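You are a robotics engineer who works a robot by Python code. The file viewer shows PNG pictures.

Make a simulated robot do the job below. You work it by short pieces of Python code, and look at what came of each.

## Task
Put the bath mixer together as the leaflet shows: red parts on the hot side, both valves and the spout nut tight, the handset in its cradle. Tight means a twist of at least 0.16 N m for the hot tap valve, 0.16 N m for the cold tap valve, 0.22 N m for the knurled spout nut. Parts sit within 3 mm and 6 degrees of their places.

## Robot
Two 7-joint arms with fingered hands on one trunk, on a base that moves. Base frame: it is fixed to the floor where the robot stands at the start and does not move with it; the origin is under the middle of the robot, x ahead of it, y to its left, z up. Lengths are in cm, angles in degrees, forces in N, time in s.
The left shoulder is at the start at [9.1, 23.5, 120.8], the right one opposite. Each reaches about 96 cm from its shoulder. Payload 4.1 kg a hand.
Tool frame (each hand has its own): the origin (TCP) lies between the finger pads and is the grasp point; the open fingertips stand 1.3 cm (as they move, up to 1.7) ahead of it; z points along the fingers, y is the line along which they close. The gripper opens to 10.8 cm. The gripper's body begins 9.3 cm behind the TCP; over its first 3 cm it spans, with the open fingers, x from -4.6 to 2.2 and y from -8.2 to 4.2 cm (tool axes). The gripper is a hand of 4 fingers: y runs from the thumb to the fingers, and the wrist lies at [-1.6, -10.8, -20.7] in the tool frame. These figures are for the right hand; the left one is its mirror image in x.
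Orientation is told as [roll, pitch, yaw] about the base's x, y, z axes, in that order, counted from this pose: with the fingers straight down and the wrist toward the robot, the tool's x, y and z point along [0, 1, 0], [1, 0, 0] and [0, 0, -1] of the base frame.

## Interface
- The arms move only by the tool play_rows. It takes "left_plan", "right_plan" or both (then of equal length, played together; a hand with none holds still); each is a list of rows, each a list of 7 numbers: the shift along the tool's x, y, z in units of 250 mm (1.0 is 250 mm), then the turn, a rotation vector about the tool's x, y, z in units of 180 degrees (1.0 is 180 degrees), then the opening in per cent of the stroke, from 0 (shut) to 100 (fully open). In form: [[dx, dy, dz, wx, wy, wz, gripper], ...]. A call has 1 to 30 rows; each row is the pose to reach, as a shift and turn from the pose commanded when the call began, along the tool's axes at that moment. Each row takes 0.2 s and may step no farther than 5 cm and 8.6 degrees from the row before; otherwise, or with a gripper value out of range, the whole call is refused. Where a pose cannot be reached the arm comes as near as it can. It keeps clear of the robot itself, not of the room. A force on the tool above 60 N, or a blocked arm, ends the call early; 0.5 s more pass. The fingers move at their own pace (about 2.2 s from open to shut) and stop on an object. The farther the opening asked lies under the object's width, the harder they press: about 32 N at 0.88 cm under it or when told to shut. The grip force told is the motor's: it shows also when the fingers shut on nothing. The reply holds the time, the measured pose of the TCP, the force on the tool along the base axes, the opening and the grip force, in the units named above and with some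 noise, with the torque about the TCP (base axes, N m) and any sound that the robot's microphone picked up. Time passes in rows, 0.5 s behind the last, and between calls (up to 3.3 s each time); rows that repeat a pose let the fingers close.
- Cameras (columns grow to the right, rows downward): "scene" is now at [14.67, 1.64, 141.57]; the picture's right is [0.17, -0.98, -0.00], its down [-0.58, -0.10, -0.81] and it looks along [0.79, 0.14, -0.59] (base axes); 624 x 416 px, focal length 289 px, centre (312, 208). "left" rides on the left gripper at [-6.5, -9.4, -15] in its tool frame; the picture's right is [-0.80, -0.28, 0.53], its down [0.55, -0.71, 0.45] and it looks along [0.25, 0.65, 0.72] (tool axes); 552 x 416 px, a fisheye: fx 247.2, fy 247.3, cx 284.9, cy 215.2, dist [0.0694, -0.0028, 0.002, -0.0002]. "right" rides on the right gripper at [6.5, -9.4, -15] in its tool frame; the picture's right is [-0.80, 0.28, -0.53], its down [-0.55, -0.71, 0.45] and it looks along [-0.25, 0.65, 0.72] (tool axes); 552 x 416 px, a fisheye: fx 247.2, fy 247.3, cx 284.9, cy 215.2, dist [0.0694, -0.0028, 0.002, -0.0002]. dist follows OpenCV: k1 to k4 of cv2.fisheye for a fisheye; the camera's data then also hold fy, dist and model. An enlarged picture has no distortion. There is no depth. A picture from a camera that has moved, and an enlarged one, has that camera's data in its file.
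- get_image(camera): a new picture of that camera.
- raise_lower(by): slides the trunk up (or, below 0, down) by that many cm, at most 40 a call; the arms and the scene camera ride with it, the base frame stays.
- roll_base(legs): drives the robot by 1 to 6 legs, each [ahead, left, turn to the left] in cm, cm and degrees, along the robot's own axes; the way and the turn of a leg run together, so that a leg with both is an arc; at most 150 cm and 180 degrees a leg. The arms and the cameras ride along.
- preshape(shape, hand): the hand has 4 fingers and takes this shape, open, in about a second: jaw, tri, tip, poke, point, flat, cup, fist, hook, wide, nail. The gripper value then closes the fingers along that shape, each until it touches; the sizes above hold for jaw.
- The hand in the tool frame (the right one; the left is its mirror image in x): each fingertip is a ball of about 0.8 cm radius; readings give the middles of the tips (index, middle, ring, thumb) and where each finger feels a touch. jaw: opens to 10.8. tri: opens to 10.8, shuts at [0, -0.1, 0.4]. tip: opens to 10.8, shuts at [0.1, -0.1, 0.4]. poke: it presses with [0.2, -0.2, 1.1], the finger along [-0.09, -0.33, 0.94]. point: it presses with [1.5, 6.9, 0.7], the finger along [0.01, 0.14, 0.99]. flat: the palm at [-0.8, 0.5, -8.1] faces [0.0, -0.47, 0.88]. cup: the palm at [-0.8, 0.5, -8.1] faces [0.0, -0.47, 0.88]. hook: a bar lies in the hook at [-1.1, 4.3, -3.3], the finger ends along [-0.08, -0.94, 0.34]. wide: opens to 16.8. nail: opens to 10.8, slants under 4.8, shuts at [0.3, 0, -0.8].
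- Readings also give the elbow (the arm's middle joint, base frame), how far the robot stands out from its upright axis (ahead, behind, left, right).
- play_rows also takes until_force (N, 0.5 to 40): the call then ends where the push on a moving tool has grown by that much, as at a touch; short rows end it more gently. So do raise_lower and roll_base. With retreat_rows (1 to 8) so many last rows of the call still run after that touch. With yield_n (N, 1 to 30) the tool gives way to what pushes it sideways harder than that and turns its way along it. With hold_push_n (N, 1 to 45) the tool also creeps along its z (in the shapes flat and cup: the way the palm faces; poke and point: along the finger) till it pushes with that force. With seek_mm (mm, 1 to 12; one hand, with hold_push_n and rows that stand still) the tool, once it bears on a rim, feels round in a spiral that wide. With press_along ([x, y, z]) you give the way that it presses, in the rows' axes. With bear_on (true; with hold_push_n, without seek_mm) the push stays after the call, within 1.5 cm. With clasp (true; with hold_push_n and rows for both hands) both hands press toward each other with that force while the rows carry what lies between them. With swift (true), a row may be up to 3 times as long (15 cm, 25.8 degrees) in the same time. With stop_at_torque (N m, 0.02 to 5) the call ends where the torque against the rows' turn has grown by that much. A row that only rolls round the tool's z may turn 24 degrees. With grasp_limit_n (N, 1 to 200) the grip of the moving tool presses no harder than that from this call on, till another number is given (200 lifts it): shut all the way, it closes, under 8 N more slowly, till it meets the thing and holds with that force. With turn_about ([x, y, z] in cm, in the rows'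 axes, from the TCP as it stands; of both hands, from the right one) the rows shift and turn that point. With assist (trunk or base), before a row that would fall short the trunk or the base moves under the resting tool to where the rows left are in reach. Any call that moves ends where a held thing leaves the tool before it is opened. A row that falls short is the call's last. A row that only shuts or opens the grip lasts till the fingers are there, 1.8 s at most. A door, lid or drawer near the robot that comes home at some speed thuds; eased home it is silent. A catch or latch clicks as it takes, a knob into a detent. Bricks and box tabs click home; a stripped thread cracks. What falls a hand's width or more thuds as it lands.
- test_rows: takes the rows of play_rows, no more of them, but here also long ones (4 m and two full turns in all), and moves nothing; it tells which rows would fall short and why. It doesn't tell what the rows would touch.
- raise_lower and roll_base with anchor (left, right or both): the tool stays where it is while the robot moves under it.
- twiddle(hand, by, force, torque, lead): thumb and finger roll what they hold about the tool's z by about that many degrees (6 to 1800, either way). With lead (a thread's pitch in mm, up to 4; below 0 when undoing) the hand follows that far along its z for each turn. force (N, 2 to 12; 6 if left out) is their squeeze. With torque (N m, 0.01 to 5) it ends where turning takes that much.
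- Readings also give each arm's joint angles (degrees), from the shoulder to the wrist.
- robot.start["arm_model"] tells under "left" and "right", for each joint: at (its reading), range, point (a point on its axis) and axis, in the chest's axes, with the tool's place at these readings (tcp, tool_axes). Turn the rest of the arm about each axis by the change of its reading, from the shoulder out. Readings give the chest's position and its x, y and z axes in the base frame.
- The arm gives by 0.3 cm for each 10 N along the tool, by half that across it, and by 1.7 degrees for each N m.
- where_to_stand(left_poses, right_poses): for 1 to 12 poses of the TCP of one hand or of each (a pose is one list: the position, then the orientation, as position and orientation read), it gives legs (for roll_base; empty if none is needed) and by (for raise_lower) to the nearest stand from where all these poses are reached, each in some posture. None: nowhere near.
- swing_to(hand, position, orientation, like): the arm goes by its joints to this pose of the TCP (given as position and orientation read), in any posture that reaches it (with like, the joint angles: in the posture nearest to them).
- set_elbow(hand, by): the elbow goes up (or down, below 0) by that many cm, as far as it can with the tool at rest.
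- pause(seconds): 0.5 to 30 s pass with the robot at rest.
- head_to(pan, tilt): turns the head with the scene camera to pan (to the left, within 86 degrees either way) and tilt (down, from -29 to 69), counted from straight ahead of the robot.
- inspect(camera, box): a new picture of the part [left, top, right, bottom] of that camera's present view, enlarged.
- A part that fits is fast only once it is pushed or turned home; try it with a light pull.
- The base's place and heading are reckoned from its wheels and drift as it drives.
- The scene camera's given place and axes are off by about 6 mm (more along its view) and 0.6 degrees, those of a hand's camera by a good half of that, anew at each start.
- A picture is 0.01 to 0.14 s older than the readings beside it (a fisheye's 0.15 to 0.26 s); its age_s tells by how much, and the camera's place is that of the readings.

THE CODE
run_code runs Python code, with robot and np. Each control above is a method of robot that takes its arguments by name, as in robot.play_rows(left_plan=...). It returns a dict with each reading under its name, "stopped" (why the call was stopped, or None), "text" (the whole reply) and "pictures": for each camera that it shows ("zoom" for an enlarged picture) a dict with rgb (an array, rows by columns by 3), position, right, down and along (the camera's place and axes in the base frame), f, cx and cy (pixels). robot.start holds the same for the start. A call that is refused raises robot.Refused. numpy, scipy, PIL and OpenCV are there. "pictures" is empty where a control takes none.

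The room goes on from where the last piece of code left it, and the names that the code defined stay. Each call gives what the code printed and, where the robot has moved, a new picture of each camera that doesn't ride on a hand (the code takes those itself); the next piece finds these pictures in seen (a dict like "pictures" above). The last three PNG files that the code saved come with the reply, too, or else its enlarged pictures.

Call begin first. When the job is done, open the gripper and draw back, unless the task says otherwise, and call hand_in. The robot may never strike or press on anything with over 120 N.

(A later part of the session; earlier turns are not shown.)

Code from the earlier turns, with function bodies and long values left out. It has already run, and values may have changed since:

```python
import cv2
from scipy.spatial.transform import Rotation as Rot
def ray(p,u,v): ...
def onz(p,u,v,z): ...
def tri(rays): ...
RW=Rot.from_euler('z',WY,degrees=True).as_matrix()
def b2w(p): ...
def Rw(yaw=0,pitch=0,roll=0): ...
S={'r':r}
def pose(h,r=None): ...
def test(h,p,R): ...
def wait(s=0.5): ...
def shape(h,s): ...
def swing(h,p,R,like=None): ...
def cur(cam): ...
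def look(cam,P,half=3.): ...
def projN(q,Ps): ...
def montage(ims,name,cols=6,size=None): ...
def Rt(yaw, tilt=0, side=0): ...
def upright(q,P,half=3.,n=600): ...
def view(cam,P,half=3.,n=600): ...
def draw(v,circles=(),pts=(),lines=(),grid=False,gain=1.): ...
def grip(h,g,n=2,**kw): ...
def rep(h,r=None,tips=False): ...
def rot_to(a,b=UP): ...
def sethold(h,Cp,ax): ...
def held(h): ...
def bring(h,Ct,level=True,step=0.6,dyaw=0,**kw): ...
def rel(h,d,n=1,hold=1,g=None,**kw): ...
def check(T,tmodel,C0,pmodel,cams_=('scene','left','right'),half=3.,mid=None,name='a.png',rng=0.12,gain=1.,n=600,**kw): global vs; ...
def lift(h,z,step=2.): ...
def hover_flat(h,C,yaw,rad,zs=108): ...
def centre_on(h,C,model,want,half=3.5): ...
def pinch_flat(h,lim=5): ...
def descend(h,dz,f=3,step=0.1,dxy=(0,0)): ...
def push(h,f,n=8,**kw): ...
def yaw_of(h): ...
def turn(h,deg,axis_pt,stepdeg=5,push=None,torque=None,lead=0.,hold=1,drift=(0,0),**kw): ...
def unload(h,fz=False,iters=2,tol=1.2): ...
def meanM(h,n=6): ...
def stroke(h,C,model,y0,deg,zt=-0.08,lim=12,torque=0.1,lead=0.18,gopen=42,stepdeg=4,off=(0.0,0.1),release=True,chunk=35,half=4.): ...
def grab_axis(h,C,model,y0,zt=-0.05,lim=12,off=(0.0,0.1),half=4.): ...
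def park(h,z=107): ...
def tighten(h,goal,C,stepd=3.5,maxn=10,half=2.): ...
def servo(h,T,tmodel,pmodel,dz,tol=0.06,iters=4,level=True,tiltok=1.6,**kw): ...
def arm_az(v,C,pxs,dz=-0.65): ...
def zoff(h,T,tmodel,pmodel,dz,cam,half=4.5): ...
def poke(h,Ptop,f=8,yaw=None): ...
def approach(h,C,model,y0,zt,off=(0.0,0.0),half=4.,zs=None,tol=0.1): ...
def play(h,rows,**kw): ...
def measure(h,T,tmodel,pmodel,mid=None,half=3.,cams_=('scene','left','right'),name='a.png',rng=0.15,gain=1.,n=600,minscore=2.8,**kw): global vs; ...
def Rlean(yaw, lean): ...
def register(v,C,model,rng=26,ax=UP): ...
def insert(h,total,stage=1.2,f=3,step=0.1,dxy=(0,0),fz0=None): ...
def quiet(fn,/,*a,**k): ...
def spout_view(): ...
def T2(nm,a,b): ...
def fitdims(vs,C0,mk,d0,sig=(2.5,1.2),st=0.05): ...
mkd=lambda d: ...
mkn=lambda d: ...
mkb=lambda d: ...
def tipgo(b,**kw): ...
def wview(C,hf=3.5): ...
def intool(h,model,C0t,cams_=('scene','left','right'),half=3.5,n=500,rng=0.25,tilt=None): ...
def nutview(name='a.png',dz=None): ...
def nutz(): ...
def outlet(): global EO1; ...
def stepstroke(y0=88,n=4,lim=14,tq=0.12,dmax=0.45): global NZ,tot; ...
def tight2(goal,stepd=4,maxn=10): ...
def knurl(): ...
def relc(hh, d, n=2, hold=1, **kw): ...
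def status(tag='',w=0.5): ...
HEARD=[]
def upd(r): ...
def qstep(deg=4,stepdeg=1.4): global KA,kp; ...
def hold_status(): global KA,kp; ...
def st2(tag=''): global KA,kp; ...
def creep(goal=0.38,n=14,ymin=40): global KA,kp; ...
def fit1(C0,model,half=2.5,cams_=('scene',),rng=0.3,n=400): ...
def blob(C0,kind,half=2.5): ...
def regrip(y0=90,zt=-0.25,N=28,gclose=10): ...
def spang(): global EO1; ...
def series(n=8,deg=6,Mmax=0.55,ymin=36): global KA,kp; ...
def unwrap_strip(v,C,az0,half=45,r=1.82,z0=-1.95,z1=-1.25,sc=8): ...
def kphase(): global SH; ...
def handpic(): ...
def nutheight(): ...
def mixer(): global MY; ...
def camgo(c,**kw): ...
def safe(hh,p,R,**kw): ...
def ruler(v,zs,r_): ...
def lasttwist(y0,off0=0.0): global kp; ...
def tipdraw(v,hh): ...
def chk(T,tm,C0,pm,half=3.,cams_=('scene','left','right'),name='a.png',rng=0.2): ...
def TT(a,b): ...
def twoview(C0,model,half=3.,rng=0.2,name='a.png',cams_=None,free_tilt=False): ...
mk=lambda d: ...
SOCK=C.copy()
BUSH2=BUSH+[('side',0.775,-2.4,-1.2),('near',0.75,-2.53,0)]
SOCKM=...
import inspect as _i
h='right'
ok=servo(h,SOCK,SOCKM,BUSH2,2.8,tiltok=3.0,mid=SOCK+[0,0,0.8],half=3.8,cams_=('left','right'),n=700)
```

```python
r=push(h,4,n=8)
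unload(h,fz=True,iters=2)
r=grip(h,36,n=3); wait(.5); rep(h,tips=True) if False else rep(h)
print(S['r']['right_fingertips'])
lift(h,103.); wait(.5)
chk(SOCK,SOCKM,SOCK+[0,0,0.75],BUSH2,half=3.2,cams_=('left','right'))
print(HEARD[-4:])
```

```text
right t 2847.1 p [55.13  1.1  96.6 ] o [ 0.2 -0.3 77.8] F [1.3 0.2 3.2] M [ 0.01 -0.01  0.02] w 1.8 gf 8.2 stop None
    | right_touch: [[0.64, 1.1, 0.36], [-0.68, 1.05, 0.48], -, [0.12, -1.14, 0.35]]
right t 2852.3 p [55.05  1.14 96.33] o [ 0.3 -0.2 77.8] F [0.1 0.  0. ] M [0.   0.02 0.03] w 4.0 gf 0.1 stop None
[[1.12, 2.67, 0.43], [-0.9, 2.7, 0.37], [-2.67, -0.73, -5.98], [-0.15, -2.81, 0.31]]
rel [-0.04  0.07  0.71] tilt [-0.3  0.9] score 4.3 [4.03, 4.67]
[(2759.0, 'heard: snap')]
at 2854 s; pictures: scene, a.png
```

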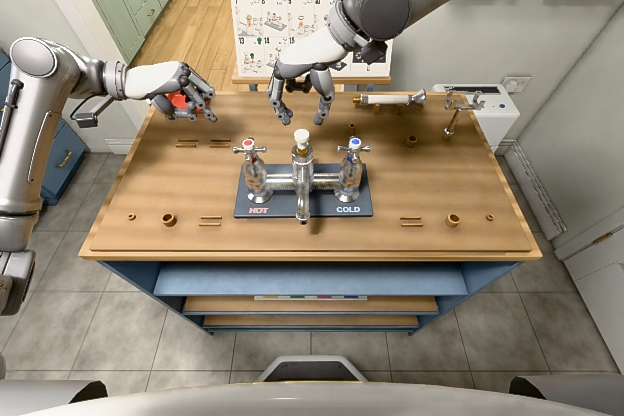

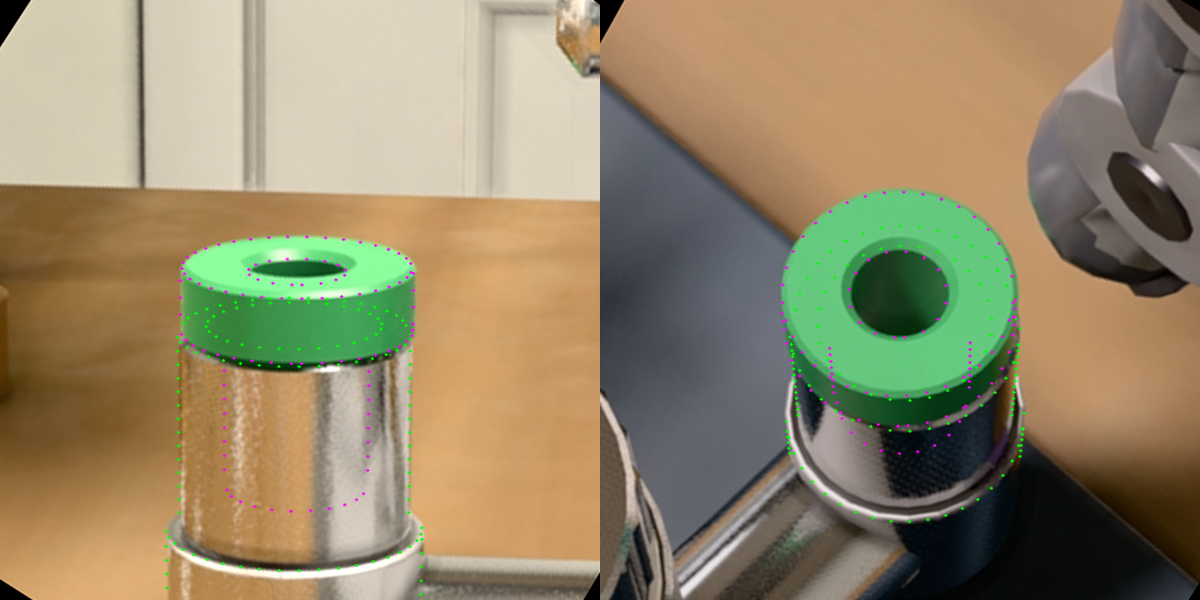

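```python
lift(h,108.); shape(h,'poke'); grip(h,0,n=3); wait(.5)
print(S['r']['right_fingertips'])
poke(h,SOCK+[-0.03,0.0,0.72],f=11)
print(HEARD[-3:])
lift(h,103.); wait(.5)
chk(SOCK,SOCKM,SOCK+[0,0,0.72],BUSH2,half=3.2,cams_=('left','right'))
```

```text
[[0.23, 0.09, 0.33], [-0.97, -0.4, -5.13], [-2.71, -0.73, -5.91], [0.65, -0.28, -4.48]]
right t 2866.2 p [55.25  1.22 97.37] o [ 0.3 -0.2 77.8] F [ 0.4 -0.7 -0.4] M [-0.01  0.03 -0.02] w 0.01 gf 0.1 stop stopped in row 10 (right hand): the force on the tool changed by as much as was asked; the commanded pose now lies on the row's line, as far along as the tool got
    | right_touch: [[0.35, -0.15, 0.87], -, -, -]
    | stopped in row 10 (right hand): the force on the tool changed by as much as was asked; the commanded pose now lies on the row's line, as far along as the tool got
right t 2866.8 p [55.12  1.12 97.45] o [ 0.3 -0.2 77.8] F [ 0.1 -0.8  1.3] M [-0.02  0.02  0.01] w 0.01 gf 0.1 stop None
    | right_touch: [[0.27, 0.42, 1.03], -, -, -]
right t 2869.3 p [55.16  0.99 97.26] o [ 0.1 -0.3 77.9] F [ 1.  -1.9 10.1] M [-0.01  0.04 -0.01] w 0.01 gf 0.0 stop None
    | right_touch: [[0.36, 0.17, 0.63], -, -, -]
right t 2869.9 p [55.16  0.99 97.26] o [ 0.1 -0.3 77.9] F [ 1.2 -2.9 11.9] M [-0.05  0.03  0.  ] w 0.01 gf 0.1 stop None
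    | right_touch: [[0.3, 0.14, 0.7], -, -, -]
[(2759.0, 'heard: snap')]
rel [-0.01  0.08  0.7 ] tilt [-0.6  0.6] score 4.15 [3.99, 4.61]
at 2871 s; pictures: scene, a.png
```

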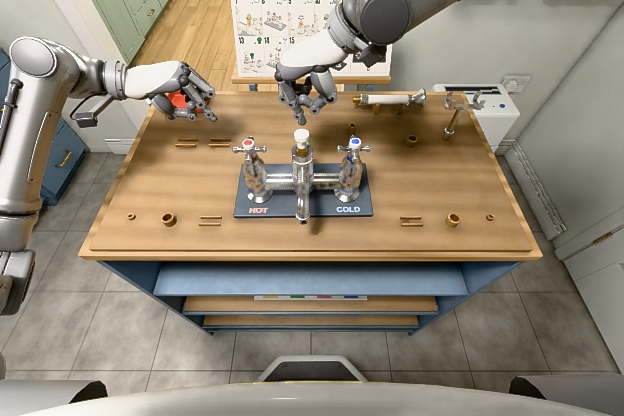

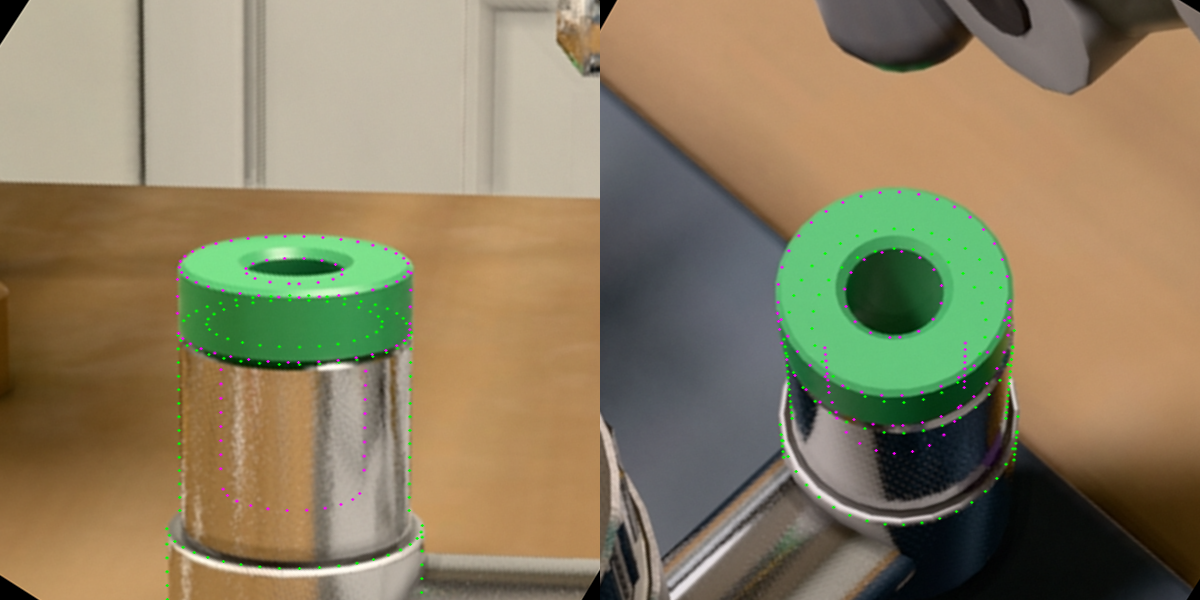

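```python
lift(h,118.)
print(np.round(S['r']['right_joint angles']))
print(test(h,[55,-25,118],Rt(30,10))[:300])
safe(h,[55,-25,118],Rt(30,10)); print(np.round(S['r']['right_joint angles']), np.round(S['r']['right_elbow']))
rep(h)
```

```text
[124.  56. -96. 110. 131. -42.  -9.]
every row is in reach
right fingertips at the last pose, as now bent (base frame): [[81.8, -16.8, 117.9], [81.7, -18.6, 123.1], [82.4, -20.2, 123.9], [80.7, -17.3, 122.4]]
[ 139.   95. -123.  136.   87.  -39.   41.] [ 50. -54. 138.]
right t 2875.8 p [ 54.72 -24.9  118.17] o [ -0.2 -10.   30.4] F [ 0.5  0.7 -0.6] M [-0.01 -0.02  0.01] w 0.01 gf 0.0 stop None
at 2876 s; pictures: scene
```

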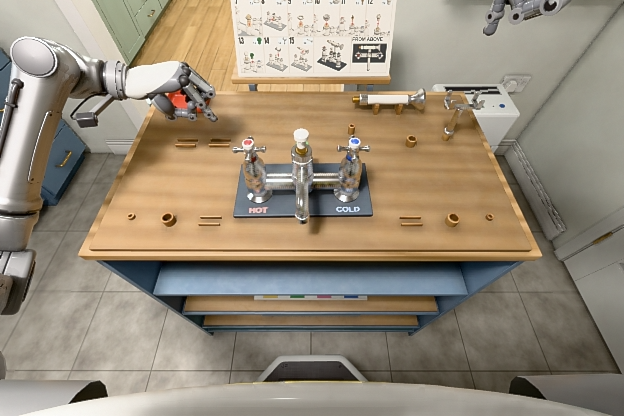

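```python
safe(h,[50,-26,123],Rt(30,10))
r=swing(h,[50,-26,123],Rt(20,20),like=[56,70,-30,115,100,-78,-9]); rep(h); print(np.round(S['r']['right_joint angles']), np.round(S['r']['right_elbow']))
z=robot.inspect(camera='scene',box=[232,20,392,85])
from PIL import Image
Image.fromarray(z['pictures']['zoom']['rgb']).save('a.png')
```

```text
right t 2881.5 p [ 49.96 -26.04 122.99] o [  0.1 -19.9  19.7] F [ 0.1 -0.  -0.2] M [ 0.    0.   -0.02] w 0.01 gf 0.1 stop None
[ 16. 123.   8. 143.  80. -36.  62.] [ 41. -55. 139.]
at 2881 s; pictures: scene, a.png
```

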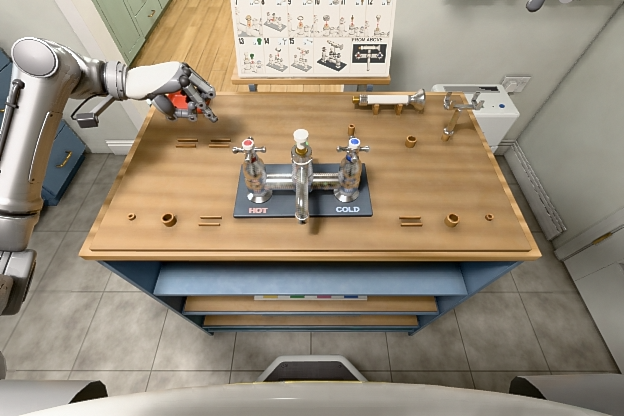

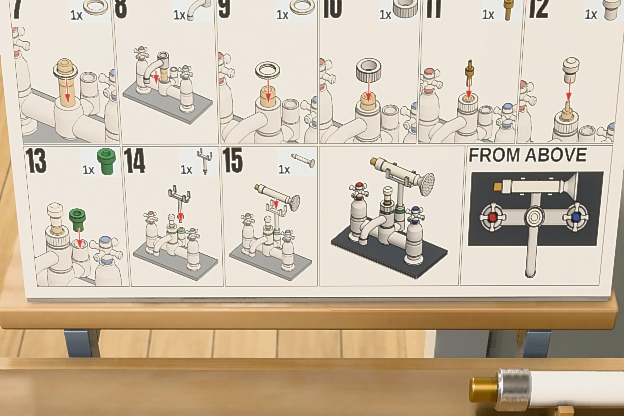

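```python
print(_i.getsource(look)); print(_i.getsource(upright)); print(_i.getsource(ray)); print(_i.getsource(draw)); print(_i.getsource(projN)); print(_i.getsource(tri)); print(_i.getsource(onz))
safe(h,[66,-20,116],Rt(10,35)); safe(h,[77,-17,106],Rt(10,35)); rep(h); print(np.round(S['r']['right_joint angles']))
z=robot.get_image(camera='right'); Image.fromarray(z['pictures']['right']['rgb']).resize((1104,832),Image.LANCZOS).save('a.png')
```

```text
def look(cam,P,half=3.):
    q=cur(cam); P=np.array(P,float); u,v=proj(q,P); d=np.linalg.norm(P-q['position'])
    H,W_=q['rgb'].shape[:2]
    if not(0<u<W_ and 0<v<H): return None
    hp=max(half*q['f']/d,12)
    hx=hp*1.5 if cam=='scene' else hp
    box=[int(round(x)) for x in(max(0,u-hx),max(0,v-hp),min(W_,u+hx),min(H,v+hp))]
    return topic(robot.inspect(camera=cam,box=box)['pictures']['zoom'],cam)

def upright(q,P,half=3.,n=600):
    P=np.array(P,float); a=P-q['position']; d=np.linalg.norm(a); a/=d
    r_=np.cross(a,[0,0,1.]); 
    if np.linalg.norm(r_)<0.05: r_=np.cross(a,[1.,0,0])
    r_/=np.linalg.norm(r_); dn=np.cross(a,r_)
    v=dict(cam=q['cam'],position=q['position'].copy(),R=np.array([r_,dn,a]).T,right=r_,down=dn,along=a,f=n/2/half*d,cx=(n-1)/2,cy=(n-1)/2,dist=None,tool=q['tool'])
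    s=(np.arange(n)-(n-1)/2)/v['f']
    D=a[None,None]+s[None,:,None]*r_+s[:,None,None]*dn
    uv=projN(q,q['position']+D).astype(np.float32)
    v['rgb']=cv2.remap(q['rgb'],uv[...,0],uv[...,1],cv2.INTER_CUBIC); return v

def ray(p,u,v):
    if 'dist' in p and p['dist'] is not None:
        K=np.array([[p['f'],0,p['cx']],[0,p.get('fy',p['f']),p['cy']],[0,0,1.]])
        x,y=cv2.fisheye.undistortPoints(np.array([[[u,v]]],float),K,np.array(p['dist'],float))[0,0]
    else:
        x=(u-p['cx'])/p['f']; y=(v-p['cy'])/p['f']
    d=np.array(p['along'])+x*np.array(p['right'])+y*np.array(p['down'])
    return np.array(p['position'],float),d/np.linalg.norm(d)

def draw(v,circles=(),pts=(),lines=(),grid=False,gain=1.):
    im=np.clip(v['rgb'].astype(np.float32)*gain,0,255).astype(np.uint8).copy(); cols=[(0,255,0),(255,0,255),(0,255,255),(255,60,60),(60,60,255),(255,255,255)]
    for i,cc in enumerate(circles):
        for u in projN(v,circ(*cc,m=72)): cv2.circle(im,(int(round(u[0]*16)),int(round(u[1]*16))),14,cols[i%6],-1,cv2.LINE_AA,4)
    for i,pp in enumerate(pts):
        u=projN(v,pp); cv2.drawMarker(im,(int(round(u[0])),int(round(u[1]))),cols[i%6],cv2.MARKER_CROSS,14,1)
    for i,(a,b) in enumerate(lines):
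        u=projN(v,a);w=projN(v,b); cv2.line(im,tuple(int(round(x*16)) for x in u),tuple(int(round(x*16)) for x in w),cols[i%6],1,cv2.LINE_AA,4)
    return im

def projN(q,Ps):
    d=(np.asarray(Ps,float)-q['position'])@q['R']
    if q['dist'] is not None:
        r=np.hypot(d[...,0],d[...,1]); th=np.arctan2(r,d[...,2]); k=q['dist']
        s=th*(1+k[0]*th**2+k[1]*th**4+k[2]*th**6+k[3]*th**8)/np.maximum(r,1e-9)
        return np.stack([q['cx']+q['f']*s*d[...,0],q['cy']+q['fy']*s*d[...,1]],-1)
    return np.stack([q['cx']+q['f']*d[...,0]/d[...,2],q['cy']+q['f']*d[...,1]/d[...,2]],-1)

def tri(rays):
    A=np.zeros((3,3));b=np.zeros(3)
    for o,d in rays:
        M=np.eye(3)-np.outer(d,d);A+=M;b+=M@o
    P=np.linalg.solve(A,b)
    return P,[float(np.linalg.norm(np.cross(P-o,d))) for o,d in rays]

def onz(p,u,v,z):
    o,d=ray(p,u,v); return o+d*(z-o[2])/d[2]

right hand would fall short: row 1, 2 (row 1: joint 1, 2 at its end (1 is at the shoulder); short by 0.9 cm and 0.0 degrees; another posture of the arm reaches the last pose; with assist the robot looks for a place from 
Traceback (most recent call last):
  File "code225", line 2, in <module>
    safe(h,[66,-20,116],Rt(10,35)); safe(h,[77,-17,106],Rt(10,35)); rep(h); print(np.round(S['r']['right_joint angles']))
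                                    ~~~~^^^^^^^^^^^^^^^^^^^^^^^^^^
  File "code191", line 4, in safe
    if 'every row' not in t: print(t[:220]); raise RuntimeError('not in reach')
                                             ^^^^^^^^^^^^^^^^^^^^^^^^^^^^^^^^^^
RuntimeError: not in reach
at 2883 s; pictures: scene
```

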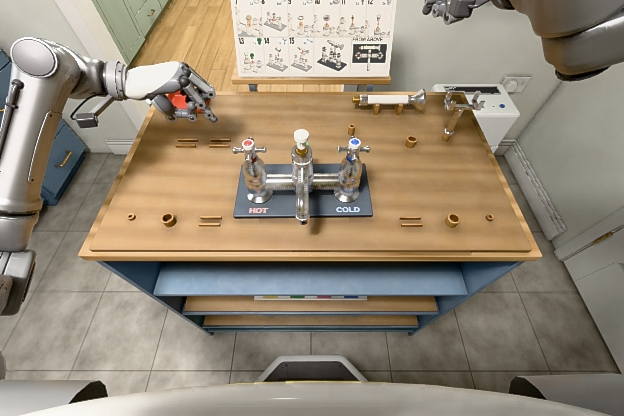

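```python
rep(h); print(np.round(S['r']['right_joint angles']), np.round(S['r']['right_elbow']))
am=robot.start['arm_model']['right']
for j in am['joints'] if 'joints' in am else []: print(j)
print(am.keys())
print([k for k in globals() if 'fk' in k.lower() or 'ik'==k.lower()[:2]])
```

```text
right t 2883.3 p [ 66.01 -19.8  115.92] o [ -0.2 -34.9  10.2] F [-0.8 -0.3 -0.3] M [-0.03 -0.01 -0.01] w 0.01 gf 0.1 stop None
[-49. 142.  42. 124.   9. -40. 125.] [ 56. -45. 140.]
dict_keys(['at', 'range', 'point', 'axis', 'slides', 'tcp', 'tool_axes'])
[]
at 2883 s; pictures: none, as the robot has not moved
```

```python
for k in am: print(k, np.round(np.array(am[k],float),2).tolist() if k!='slides' else am[k])
print(S['r']['chest position'],S['r']['chest axes'])
```

```text
at [86.83, 64.74, -38.78, 98.98, -103.72, 101.96, -131.71]
range [[-66.0, 170.0], [-23.0, 147.0], [-147.0, 147.0], [2.0, 144.0], [-164.0, 164.0], [-115.0, 115.0], [-172.0, 172.0]]
point [[6.51, -16.6, 0.05], [8.67, -23.35, 2.02], [16.4, -31.58, 4.15], [36.03, -48.79, 10.99], [42.5, -43.0, 17.78], [47.41, -22.27, 27.4], [50.75, -22.27, 23.03]]
axis [[-0.0, -0.96, 0.3], [-0.05, -0.29, -0.95], [0.67, -0.72, 0.18], [-0.54, -0.31, 0.78], [0.39, 0.73, 0.56], [-0.59, 0.67, -0.45], [0.61, 0.0, -0.79]]
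slides [False, False, False, False, False, False, False]
tcp [58.38, -20.63, 6.78]
tool_axes [[-0.0, 1.0, 0.0], [1.0, 0.0, 0.01], [0.01, 0.0, -1.0]]
[24.52, -1.26, 117.29] [[0.9869, 0.1611, -0.0039], [-0.1611, 0.9869, -0.0004], [0.0038, 0.001, 1.0]]
at 2883 s; pictures: none, as the robot has not moved
```

```python
from scipy.optimize import least_squares
def fkW(hh,q):
    m=robot.start['arm_model'][hh]; Rr=np.eye(3); t=np.zeros(3); pts=[]
    for i in range(7):
        a=np.array(m['axis'][i],float); a/=np.linalg.norm(a); p=np.array(m['point'][i],float); pts.append(Rr@p+t)
        Ri=Rot.from_rotvec(a*np.radians(q[i]-m['at'][i])).as_matrix(); t=Rr@(p-Ri@p)+t; Rr=Rr@Ri
    p=Rr@np.array(m['tcp'],float)+t; Rt_=Rr@np.array(m['tool_axes'],float).T
    Cc=np.array(S['r']['chest axes'],float).T; c=np.array(S['r']['chest position'],float)
    return b2w(Cc@p+c),RW.T@Cc@Rt_,[b2w(Cc@x+c) for x in pts]
q=S['r']['right_joint angles']; p,R,pts=fkW('right',q); print(p,pose('right')[0],np.degrees(Rot.from_matrix(R.T@pose('right')[1]).magnitude()),pts[3])
def ikW(hh,p,R,q0,wq=0.002):
    m=robot.start['arm_model'][hh]; lo,hi=np.array(m['range'],float).T; q0=np.clip(np.array(q0,float),lo+1,hi-1)
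    def f(q):
        pp,RR,_=fkW(hh,q); U,_,Vt=np.linalg.svd(RR); RR=U@Vt
        return np.r_[pp-p,30*Rot.from_matrix(R.T@RR).as_rotvec(),wq*(q-q0)]
    s=least_squares(f,q0,bounds=(lo,hi)); e=np.linalg.norm(s.fun[:6])
    return s.x,e,np.min(np.minimum(s.x-lo,hi-s.x)),fkW(hh,s.x)[2][3]
qn=[56,70,-30,115,100,-78,-9]
for nm,p,R in [('now',[66,-20,116],Rt(10,35)),('leaf',[77,-17,106],Rt(10,35)),('cr y0',[66.5,-33.4,97.5],Rw(0)),('cr y0 up',[66.5,-33.4,112],Rw(0)),('sock y0 hi',[55.1,1.2,114],Rw(0)),('sock y0',[55.1,1.2,104],Rw(0)),('hs',[77.5,-20.4,91],Rw(0)),('cr y180',[66.5,-33.4,97.5],Rw(179)),('sock y180',[55.1,1.2,104],Rw(179))]:
    for q0 in (qn,[86,64,-38,99,-103,102,-131],[123,44,-122,120,113,-9,0]):
        q,e,mg,el=ikW('right',np.array(p,float),R,q0); print(nm,q.round(),round(e,2),round(mg),el.round())
```

```text
[ 65.582 -19.791 116.405] [ 66.008 -19.797 115.92 ] 0.2984134581826667 [ 24.835 -48.513 140.232]
now [ 46.  45. -22. 132.  23. -86.  47.] 0.0 12 [ 36. -46. 102.]
now [  63.   70.  -33.  120. -136.   66. -125.] 0.0 24 [ 32. -54. 119.]
now [ 139.   65. -147.  126.  164.   40.  -27.] 8.03 0 [ 28. -44. 147.]
leaf [ 43.  31. -26. 109.  10. -67.  39.] 0.0 35 [ 36. -39.  96.]
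leaf [  61.   56.  -43.  101. -149.   54. -127.] 0.0 15 [ 37. -49. 112.]
leaf [ 125.   44. -147.  106.  164.   41.  -14.] 5.31 0 [ 39. -33. 142.]
cr y0 [ 41.  61. -31. 115.  49. -83.  49.] 0.0 29 [ 30. -54. 106.]
cr y0 [  55.   72.  -44.   96. -115.   68. -144.] 0.0 28 [ 30. -56. 116.]
cr y0 [ 101.   78. -118.  117.   53.  -41.   80.] 0.0 27 [ 30. -53. 132.]
cr y0 up [ 60.  69. -33. 113.  65. -90.  50.] 0.0 25 [ 32. -54. 117.]
cr y0 up [  68.   73.  -38.   91. -107.   82. -149.] 0.0 23 [ 32. -55. 121.]
cr y0 up [ 138.   73. -144.  114.   84.  -34.   65.] 0.0 3 [ 26. -48. 145.]
sock y0 hi [  85.   33.  -52.  125.   64. -115.   95.] 0.0 0 [ 47. -32. 121.]
sock y0 hi [  92.   36.  -49.  104. -116.  107. -104.] 0.0 8 [ 46. -32. 125.]
sock y0 hi [ 153.   35. -131.  126.   89.  -37.  111.] 0.0 16 [ 27. -22. 155.]
sock y0 [  72.   29.  -56.  127.   48. -115.   93.] 0.0 0 [ 46. -32. 111.]
sock y0 [  82.   34.  -53.  109. -125.  104. -101.] 0.0 11 [ 47. -33. 118.]
sock y0 [ 126.   40. -115.  130.   65.  -59.  123.] 0.0 14 [ 39. -29. 144.]
hs [ 54.  39. -46.  90.  37. -78.  51.] 0.0 37 [ 40. -41. 103.]
hs [  65.   47.  -52.   73. -127.   66. -142.] 0.0 30 [ 41. -43. 111.]
hs [  95.   51. -115.   94.   56.  -40.   87.] 0.0 32 [ 43. -41. 127.]
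cr y180 [  89.   47.  -88.   58.  122. -115. -148.] 0.01 0 [ 44. -39. 124.]
cr y180 [  95.   30. -147.   21. -164. -115. -167.] 18.08 0 [ 47. -30. 122.]
cr y180 [  94.   46.  -99.   57.  129. -111. -152.] 0.0 4 [ 44. -38. 126.]
sock y180 [  85.   24.  -54.   80.  123. -115.  -93.] 0.0 0 [ 48. -26. 119.]
sock y180 [ 133.    6. -146.   65. -164.  -92. -152.] 0.0 0 [ 38.  -7. 140.]
sock y180 [ 103.   29.  -83.   78.  142.  -99. -109.] 0.0 16 [ 46. -25. 130.]
at 2883 s; pictures: none, as the robot has not moved
```

```python
print(test(h,[55,-26,126],Rt(15,25))[:200])
try: safe(h,[55,-26,126],Rt(15,25))
except Exception as e: print(e)
rep(h); print(np.round(S['r']['right_joint angles']))
q,e,mg,el=ikW('right',np.array([57,-26,124.]),Rt(5,20),[63,70,-33,120,-136,66,-125]); print(q.round(),e,mg,el)
```

```text
every row is in reach
right fingertips at the last pose, as now bent (base frame): [[82.3, -17.9, 125.7], [80.5, -20.2, 130.5], [80.6, -22.0, 131.1], [80.1, -18.6, 129.9]]
right t 2884.9 p [ 54.93 -26.04 126.1 ] o [  0.1 -25.4  15.4] F [ 0.   0.3 -0.1] M [ 0.02 -0.01  0.02] w 0.01 gf 0.1 stop None
[  3. 130.  14. 136.  66. -29.  76.]
[  72.   80.  -27.  116. -108.   84. -133.] 0.00038810899016909805 27.88311264091135 [ 27.564 -56.53  125.668]
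at 2885 s; pictures: scene
```

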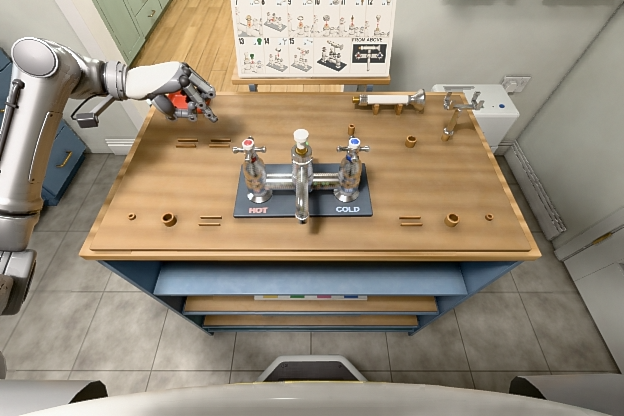

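```python
qa=np.array(S['r']['right_joint angles'])
for s in np.linspace(0,1,9):
    p,R,pts=fkW('right',qa+(q-qa)*s); print(round(s,2),p.round(),'wrist',pts[5].round(),'cam',(p+R@[6.5,-9.4,-15]).round(),'elbow',pts[3].round())
r=swing(h,[57,-26,124],Rt(5,20),like=[float(x) for x in q]); rep(h); print(np.round(S['r']['right_joint angles']))
```

```text
0.0 [ 54. -26. 126.] wrist [ 37. -33. 140.] cam [ 38. -24. 136.] elbow [  9. -53. 142.]
0.12 [ 54. -25. 135.] wrist [ 35. -34. 143.] cam [ 36. -28. 135.] elbow [  8. -56. 139.]
0.25 [ 52. -23. 142.] wrist [ 33. -36. 144.] cam [ 37. -33. 135.] elbow [  8. -58. 136.]
0.38 [ 48. -20. 145.] wrist [ 32. -36. 144.] cam [ 40. -36. 139.] elbow [  9. -59. 132.]
0.5 [ 44. -17. 143.] wrist [ 31. -37. 143.] cam [ 41. -36. 143.] elbow [ 12. -60. 129.]
0.62 [ 43. -15. 138.] wrist [ 32. -36. 142.] cam [ 40. -32. 146.] elbow [ 15. -61. 127.]
0.75 [ 45. -16. 130.] wrist [ 34. -34. 140.] cam [ 39. -27. 145.] elbow [ 19. -60. 126.]
0.88 [ 50. -20. 125.] wrist [ 37. -32. 140.] cam [ 39. -23. 140.] elbow [ 23. -59. 125.]
1.0 [ 57. -26. 124.] wrist [ 40. -29. 140.] cam [ 43. -21. 135.] elbow [ 28. -57. 126.]
right t 2889.4 p [ 57.12 -26.04 123.99] o [  0.  -19.6   5.2] F [0.2 0.1 0.1] M [-0.   -0.01  0.01] w 0.01 gf 0.1 stop None
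[  73.   81.  -28.  117. -107.   83. -133.]
at 2889 s; pictures: scene
```

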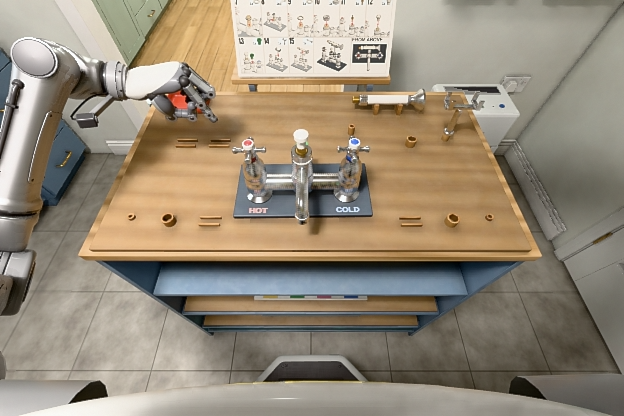

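```python
safe(h,[66,-20,116],Rt(5,30)); safe(h,[77,-19,106],Rt(5,30)); rep(h); print(np.round(S['r']['right_joint angles']))
wait(.5)
z=robot.get_image(camera='right'); Image.fromarray(z['pictures']['right']['rgb']).resize((1104,832),Image.LANCZOS).save('a.png')
```

```text
right t 2892.7 p [ 77.1  -18.84 106.28] o [  0.  -29.9   4.8] F [ 0.5 -0.8  0. ] M [ 0.01 -0.    0.  ] w 0.01 gf 0.0 stop None
[  64.   57.  -43.  100. -145.   62. -127.]
at 2893 s; pictures: scene, a.png
```

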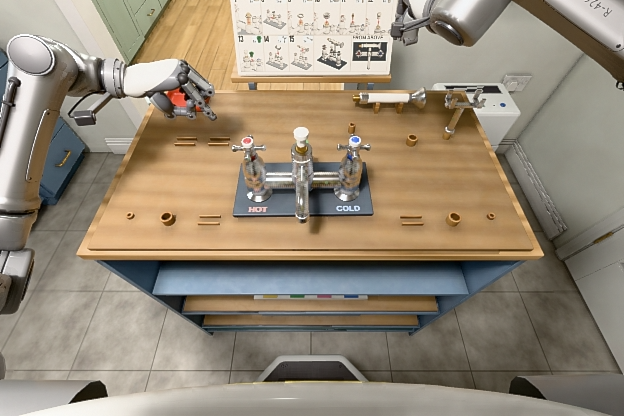

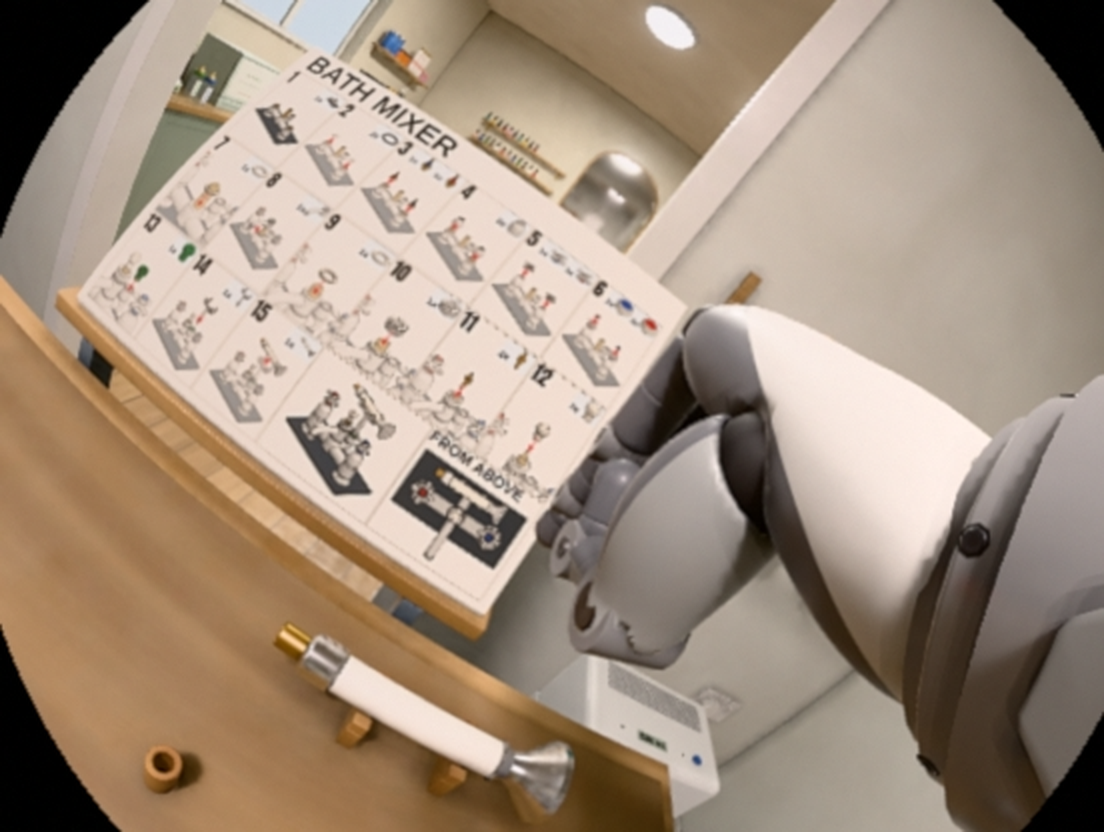

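```python
q=cur('right')
def along_px(q,u,v,d):
    o,dd=ray(q,u,v); return o+dd*d
ims=[]
for (u,v,hf) in [(229,257,5.2),(171,220,5.5)]:
    P=along_px(q,u,v,35.); vv=view('right',P,hf,880); ims.append(vv['rgb'])
montage(ims,'a.png',cols=2)
ims=[]
for (u,v,hf) in [(124,186,5.),(93,160,4.5)]:
    P=along_px(q,u,v,35.); vv=view('right',P,hf,800); ims.append(vv['rgb'])
montage(ims,'b.png',cols=2)
HSv=view('right',[77.5,-20.4,90.7],11,1200); Image.fromarray(HSv['rgb'][300:900]).save('c.png')
```

```text
at 2893 s; pictures: a.png, b.png, c.png
```

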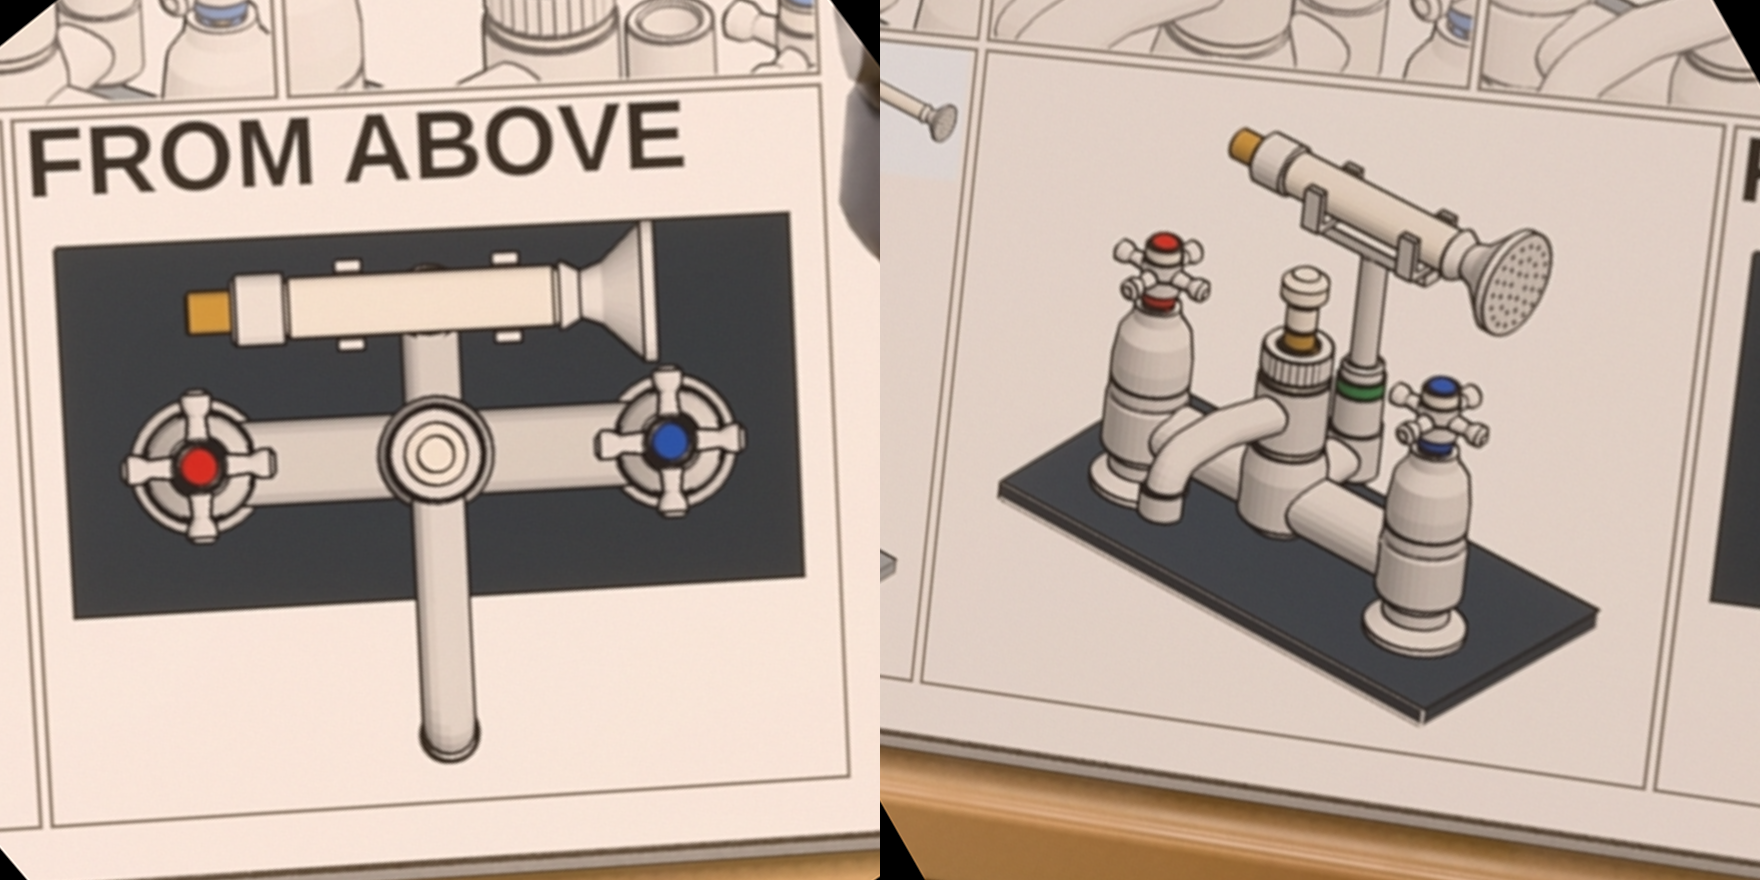

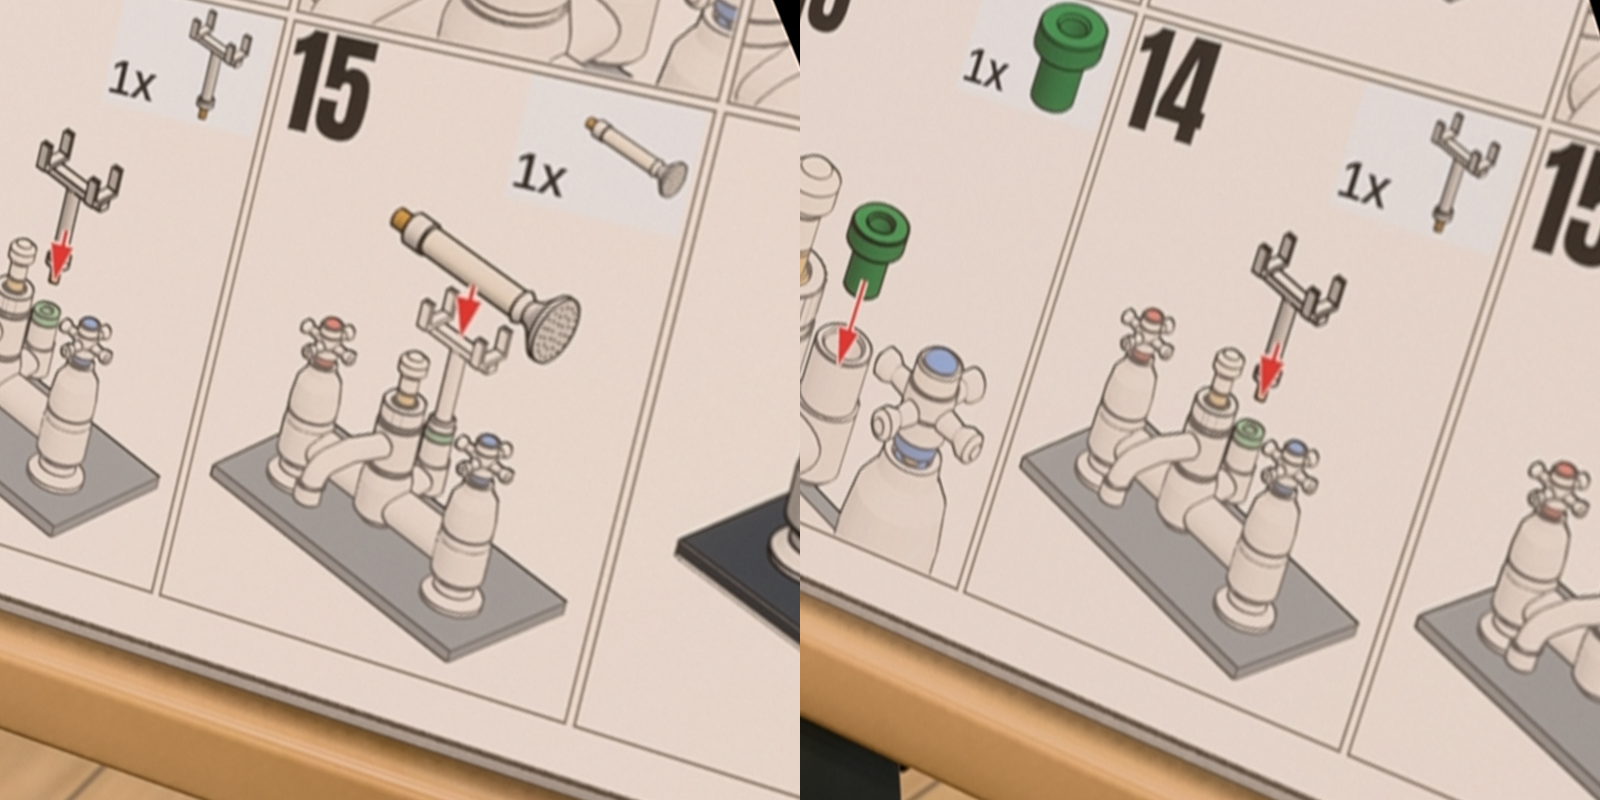

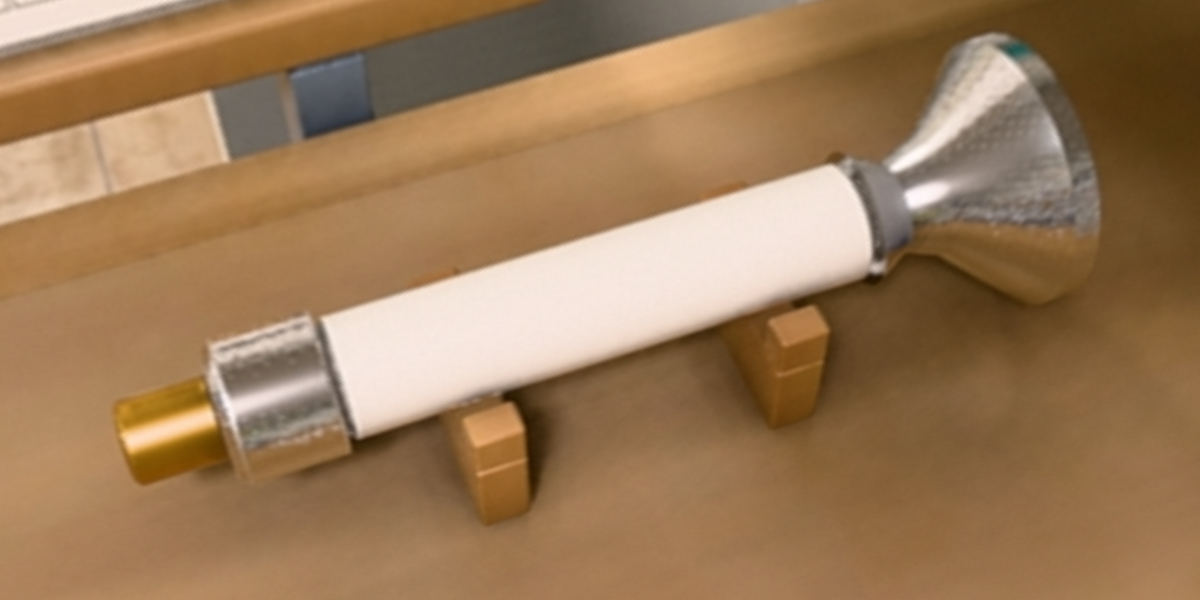

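```python
P=along_px(q,229,257,35.); vv=view('right',P,5.2,880); im=vv['rgb']
g=cv2.cvtColor(im,cv2.COLOR_RGB2GRAY).astype(np.float32)
c0=np.array([[54,247],[790,211],[805,576],[74,619]],np.float32)
cs=cv2.cornerSubPix(g,c0.reshape(-1,1,2).copy(),(6,6),(-1,-1),(3,40,0.01)).reshape(-1,2); print(cs)
sc=55.; Wd,Hd=27.9,13.95
dst=np.array([[50,50],[50+Wd*sc,50],[50+Wd*sc,50+Hd*sc],[50,50+Hd*sc]],np.float32)
Hm=cv2.getPerspectiveTransform(cs,dst); rect=cv2.warpPerspective(im,Hm,(int(100+Wd*sc),int(100+Hd*sc)),flags=cv2.INTER_CUBIC)
Image.fromarray(rect).save('a.png')
gr=cv2.cvtColor(rect,cv2.COLOR_RGB2GRAY).astype(float)
from scipy.signal import find_peaks
def edges(y0,y1,thr=6):
    pr=gr[y0:y1].mean(0); d=np.gradient(cv2.GaussianBlur(pr[None],(0,0),1.2)[0])
    return [(int(i),int(np.sign(d[i]))) for i in find_peaks(np.abs(d),height=thr)[0]]
for y in (112,200,280,535): print(y,edges(y-4,y+4))
```

```text
[[ 53.776 247.131]
 [789.315 211.136]
 [804.874 576.981]
 [ 73.103 619.341]]
112 [(47, -1), (628, 1), (677, -1), (955, 1), (1005, -1), (1210, 1), (1260, -1), (1269, 1), (1291, -1), (1585, 1)]
200 [(47, -1), (320, 1), (402, -1), (419, 1), (511, -1), (530, 1), (1074, -1), (1082, 1), (1088, -1), (1095, 1), (1130, -1), (1138, 1), (1261, -1), (1269, 1), (1291, -1), (1585, 1)]
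280 [(48, -1), (628, 1), (677, -1), (760, 1), (874, -1), (956, 1), (1005, -1), (1201, 1), (1260, -1), (1269, 1), (1291, -1), (1584, 1)]
535 [(49, -1), (179, 1), (217, -1), (265, -1), (383, 1), (439, 1), (468, -1), (486, 1), (695, -1), (703, 1), (713, -1), (727, 1), (750, -1), (759, 1), (779, -1), (789, 1), (847, -1), (857, 1), (876, -1), (885, 1), (909, -1), (921, 1), (932, -1), (940, 1), (1150, -1), (1165, 1), (1202, -1), (1251, -1), (1368, 1), (1424, 1), (1453, -1), (1468, -1), (1585, 1)]
at 2893 s; pictures: a.png
```

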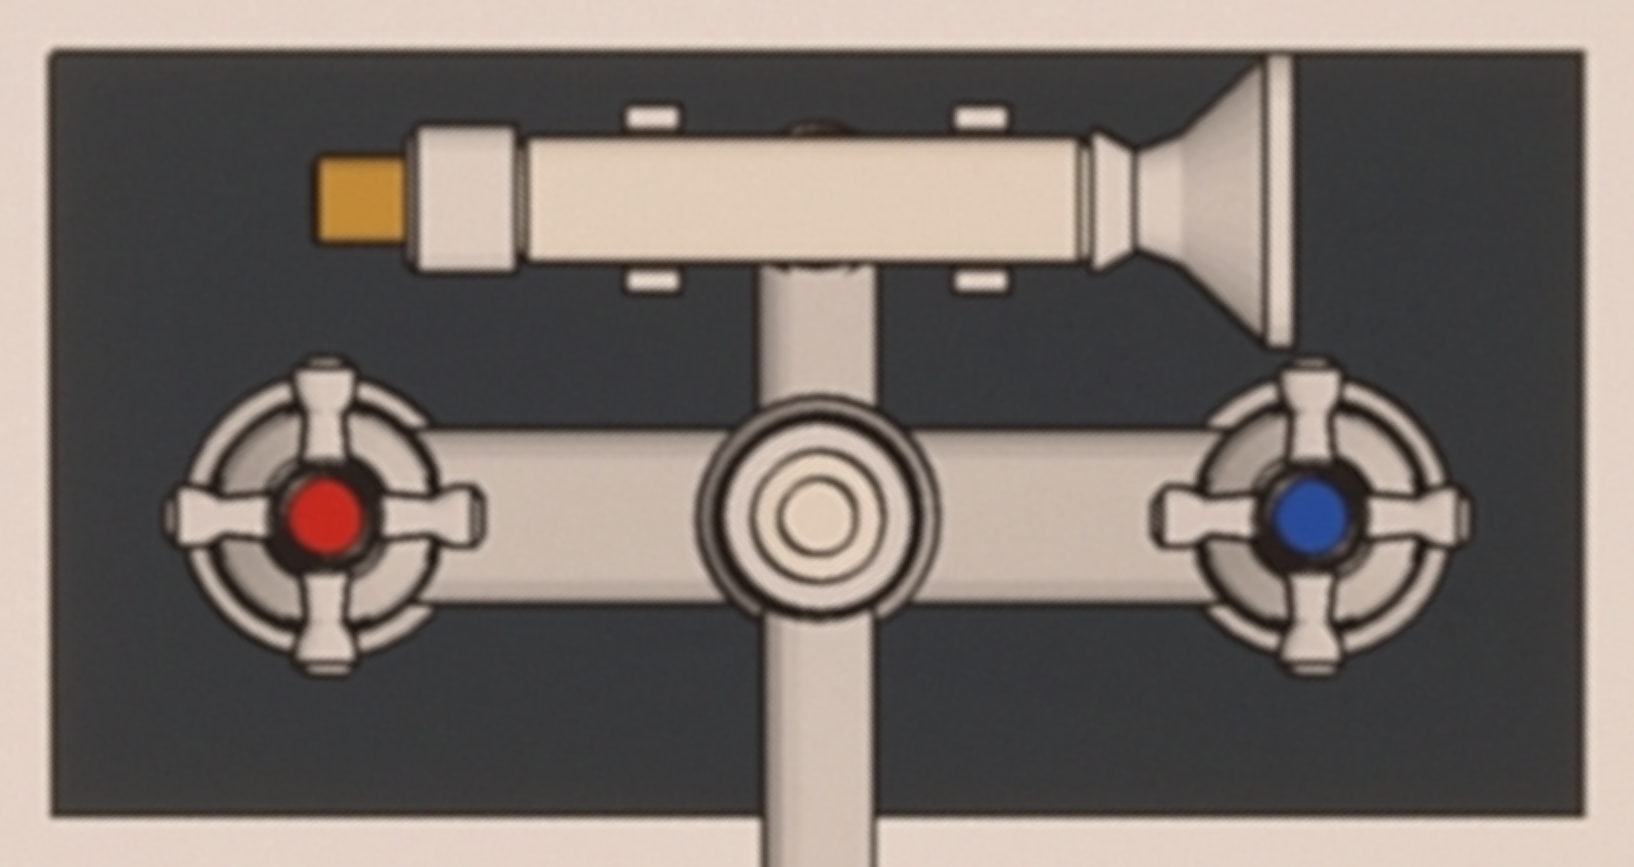

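```python
safe(h,[66,-28,108],Rt(0,25)); safe(h,[61,-37,104],Rt(0,20)); wait(.5); rep(h); print(np.round(S['r']['right_joint angles']))
CR0=np.array([66.46,-33.44,89.87])
vs=[view(c,CR0+[0,0,4],7.,900) for c in ('right','left')]
print([v['position'].round(1) for v in vs])
montage([draw(v,pts=[CR0,[68.0,-30.45,99.23],[65.07,-30.45,99.23],[67.92,-36.45,99.23],[64.85,-36.31,99.23]]) for v in vs],'a.png',cols=2)
```

```text
right t 2896.5 p [ 60.78 -36.99 103.91] o [ -0.  -19.8   0.2] F [ 0.1  0.1 -0.2] M [ 0.02 -0.03  0.03] w 0.01 gf 0.1 stop None
[  44.   93.  -36.  118. -123.   51. -127.]
[array([ 46.6, -30.5, 115.2]), array([ 51.6,  33.9, 105. ])]
at 2896 s; pictures: scene, a.png
```

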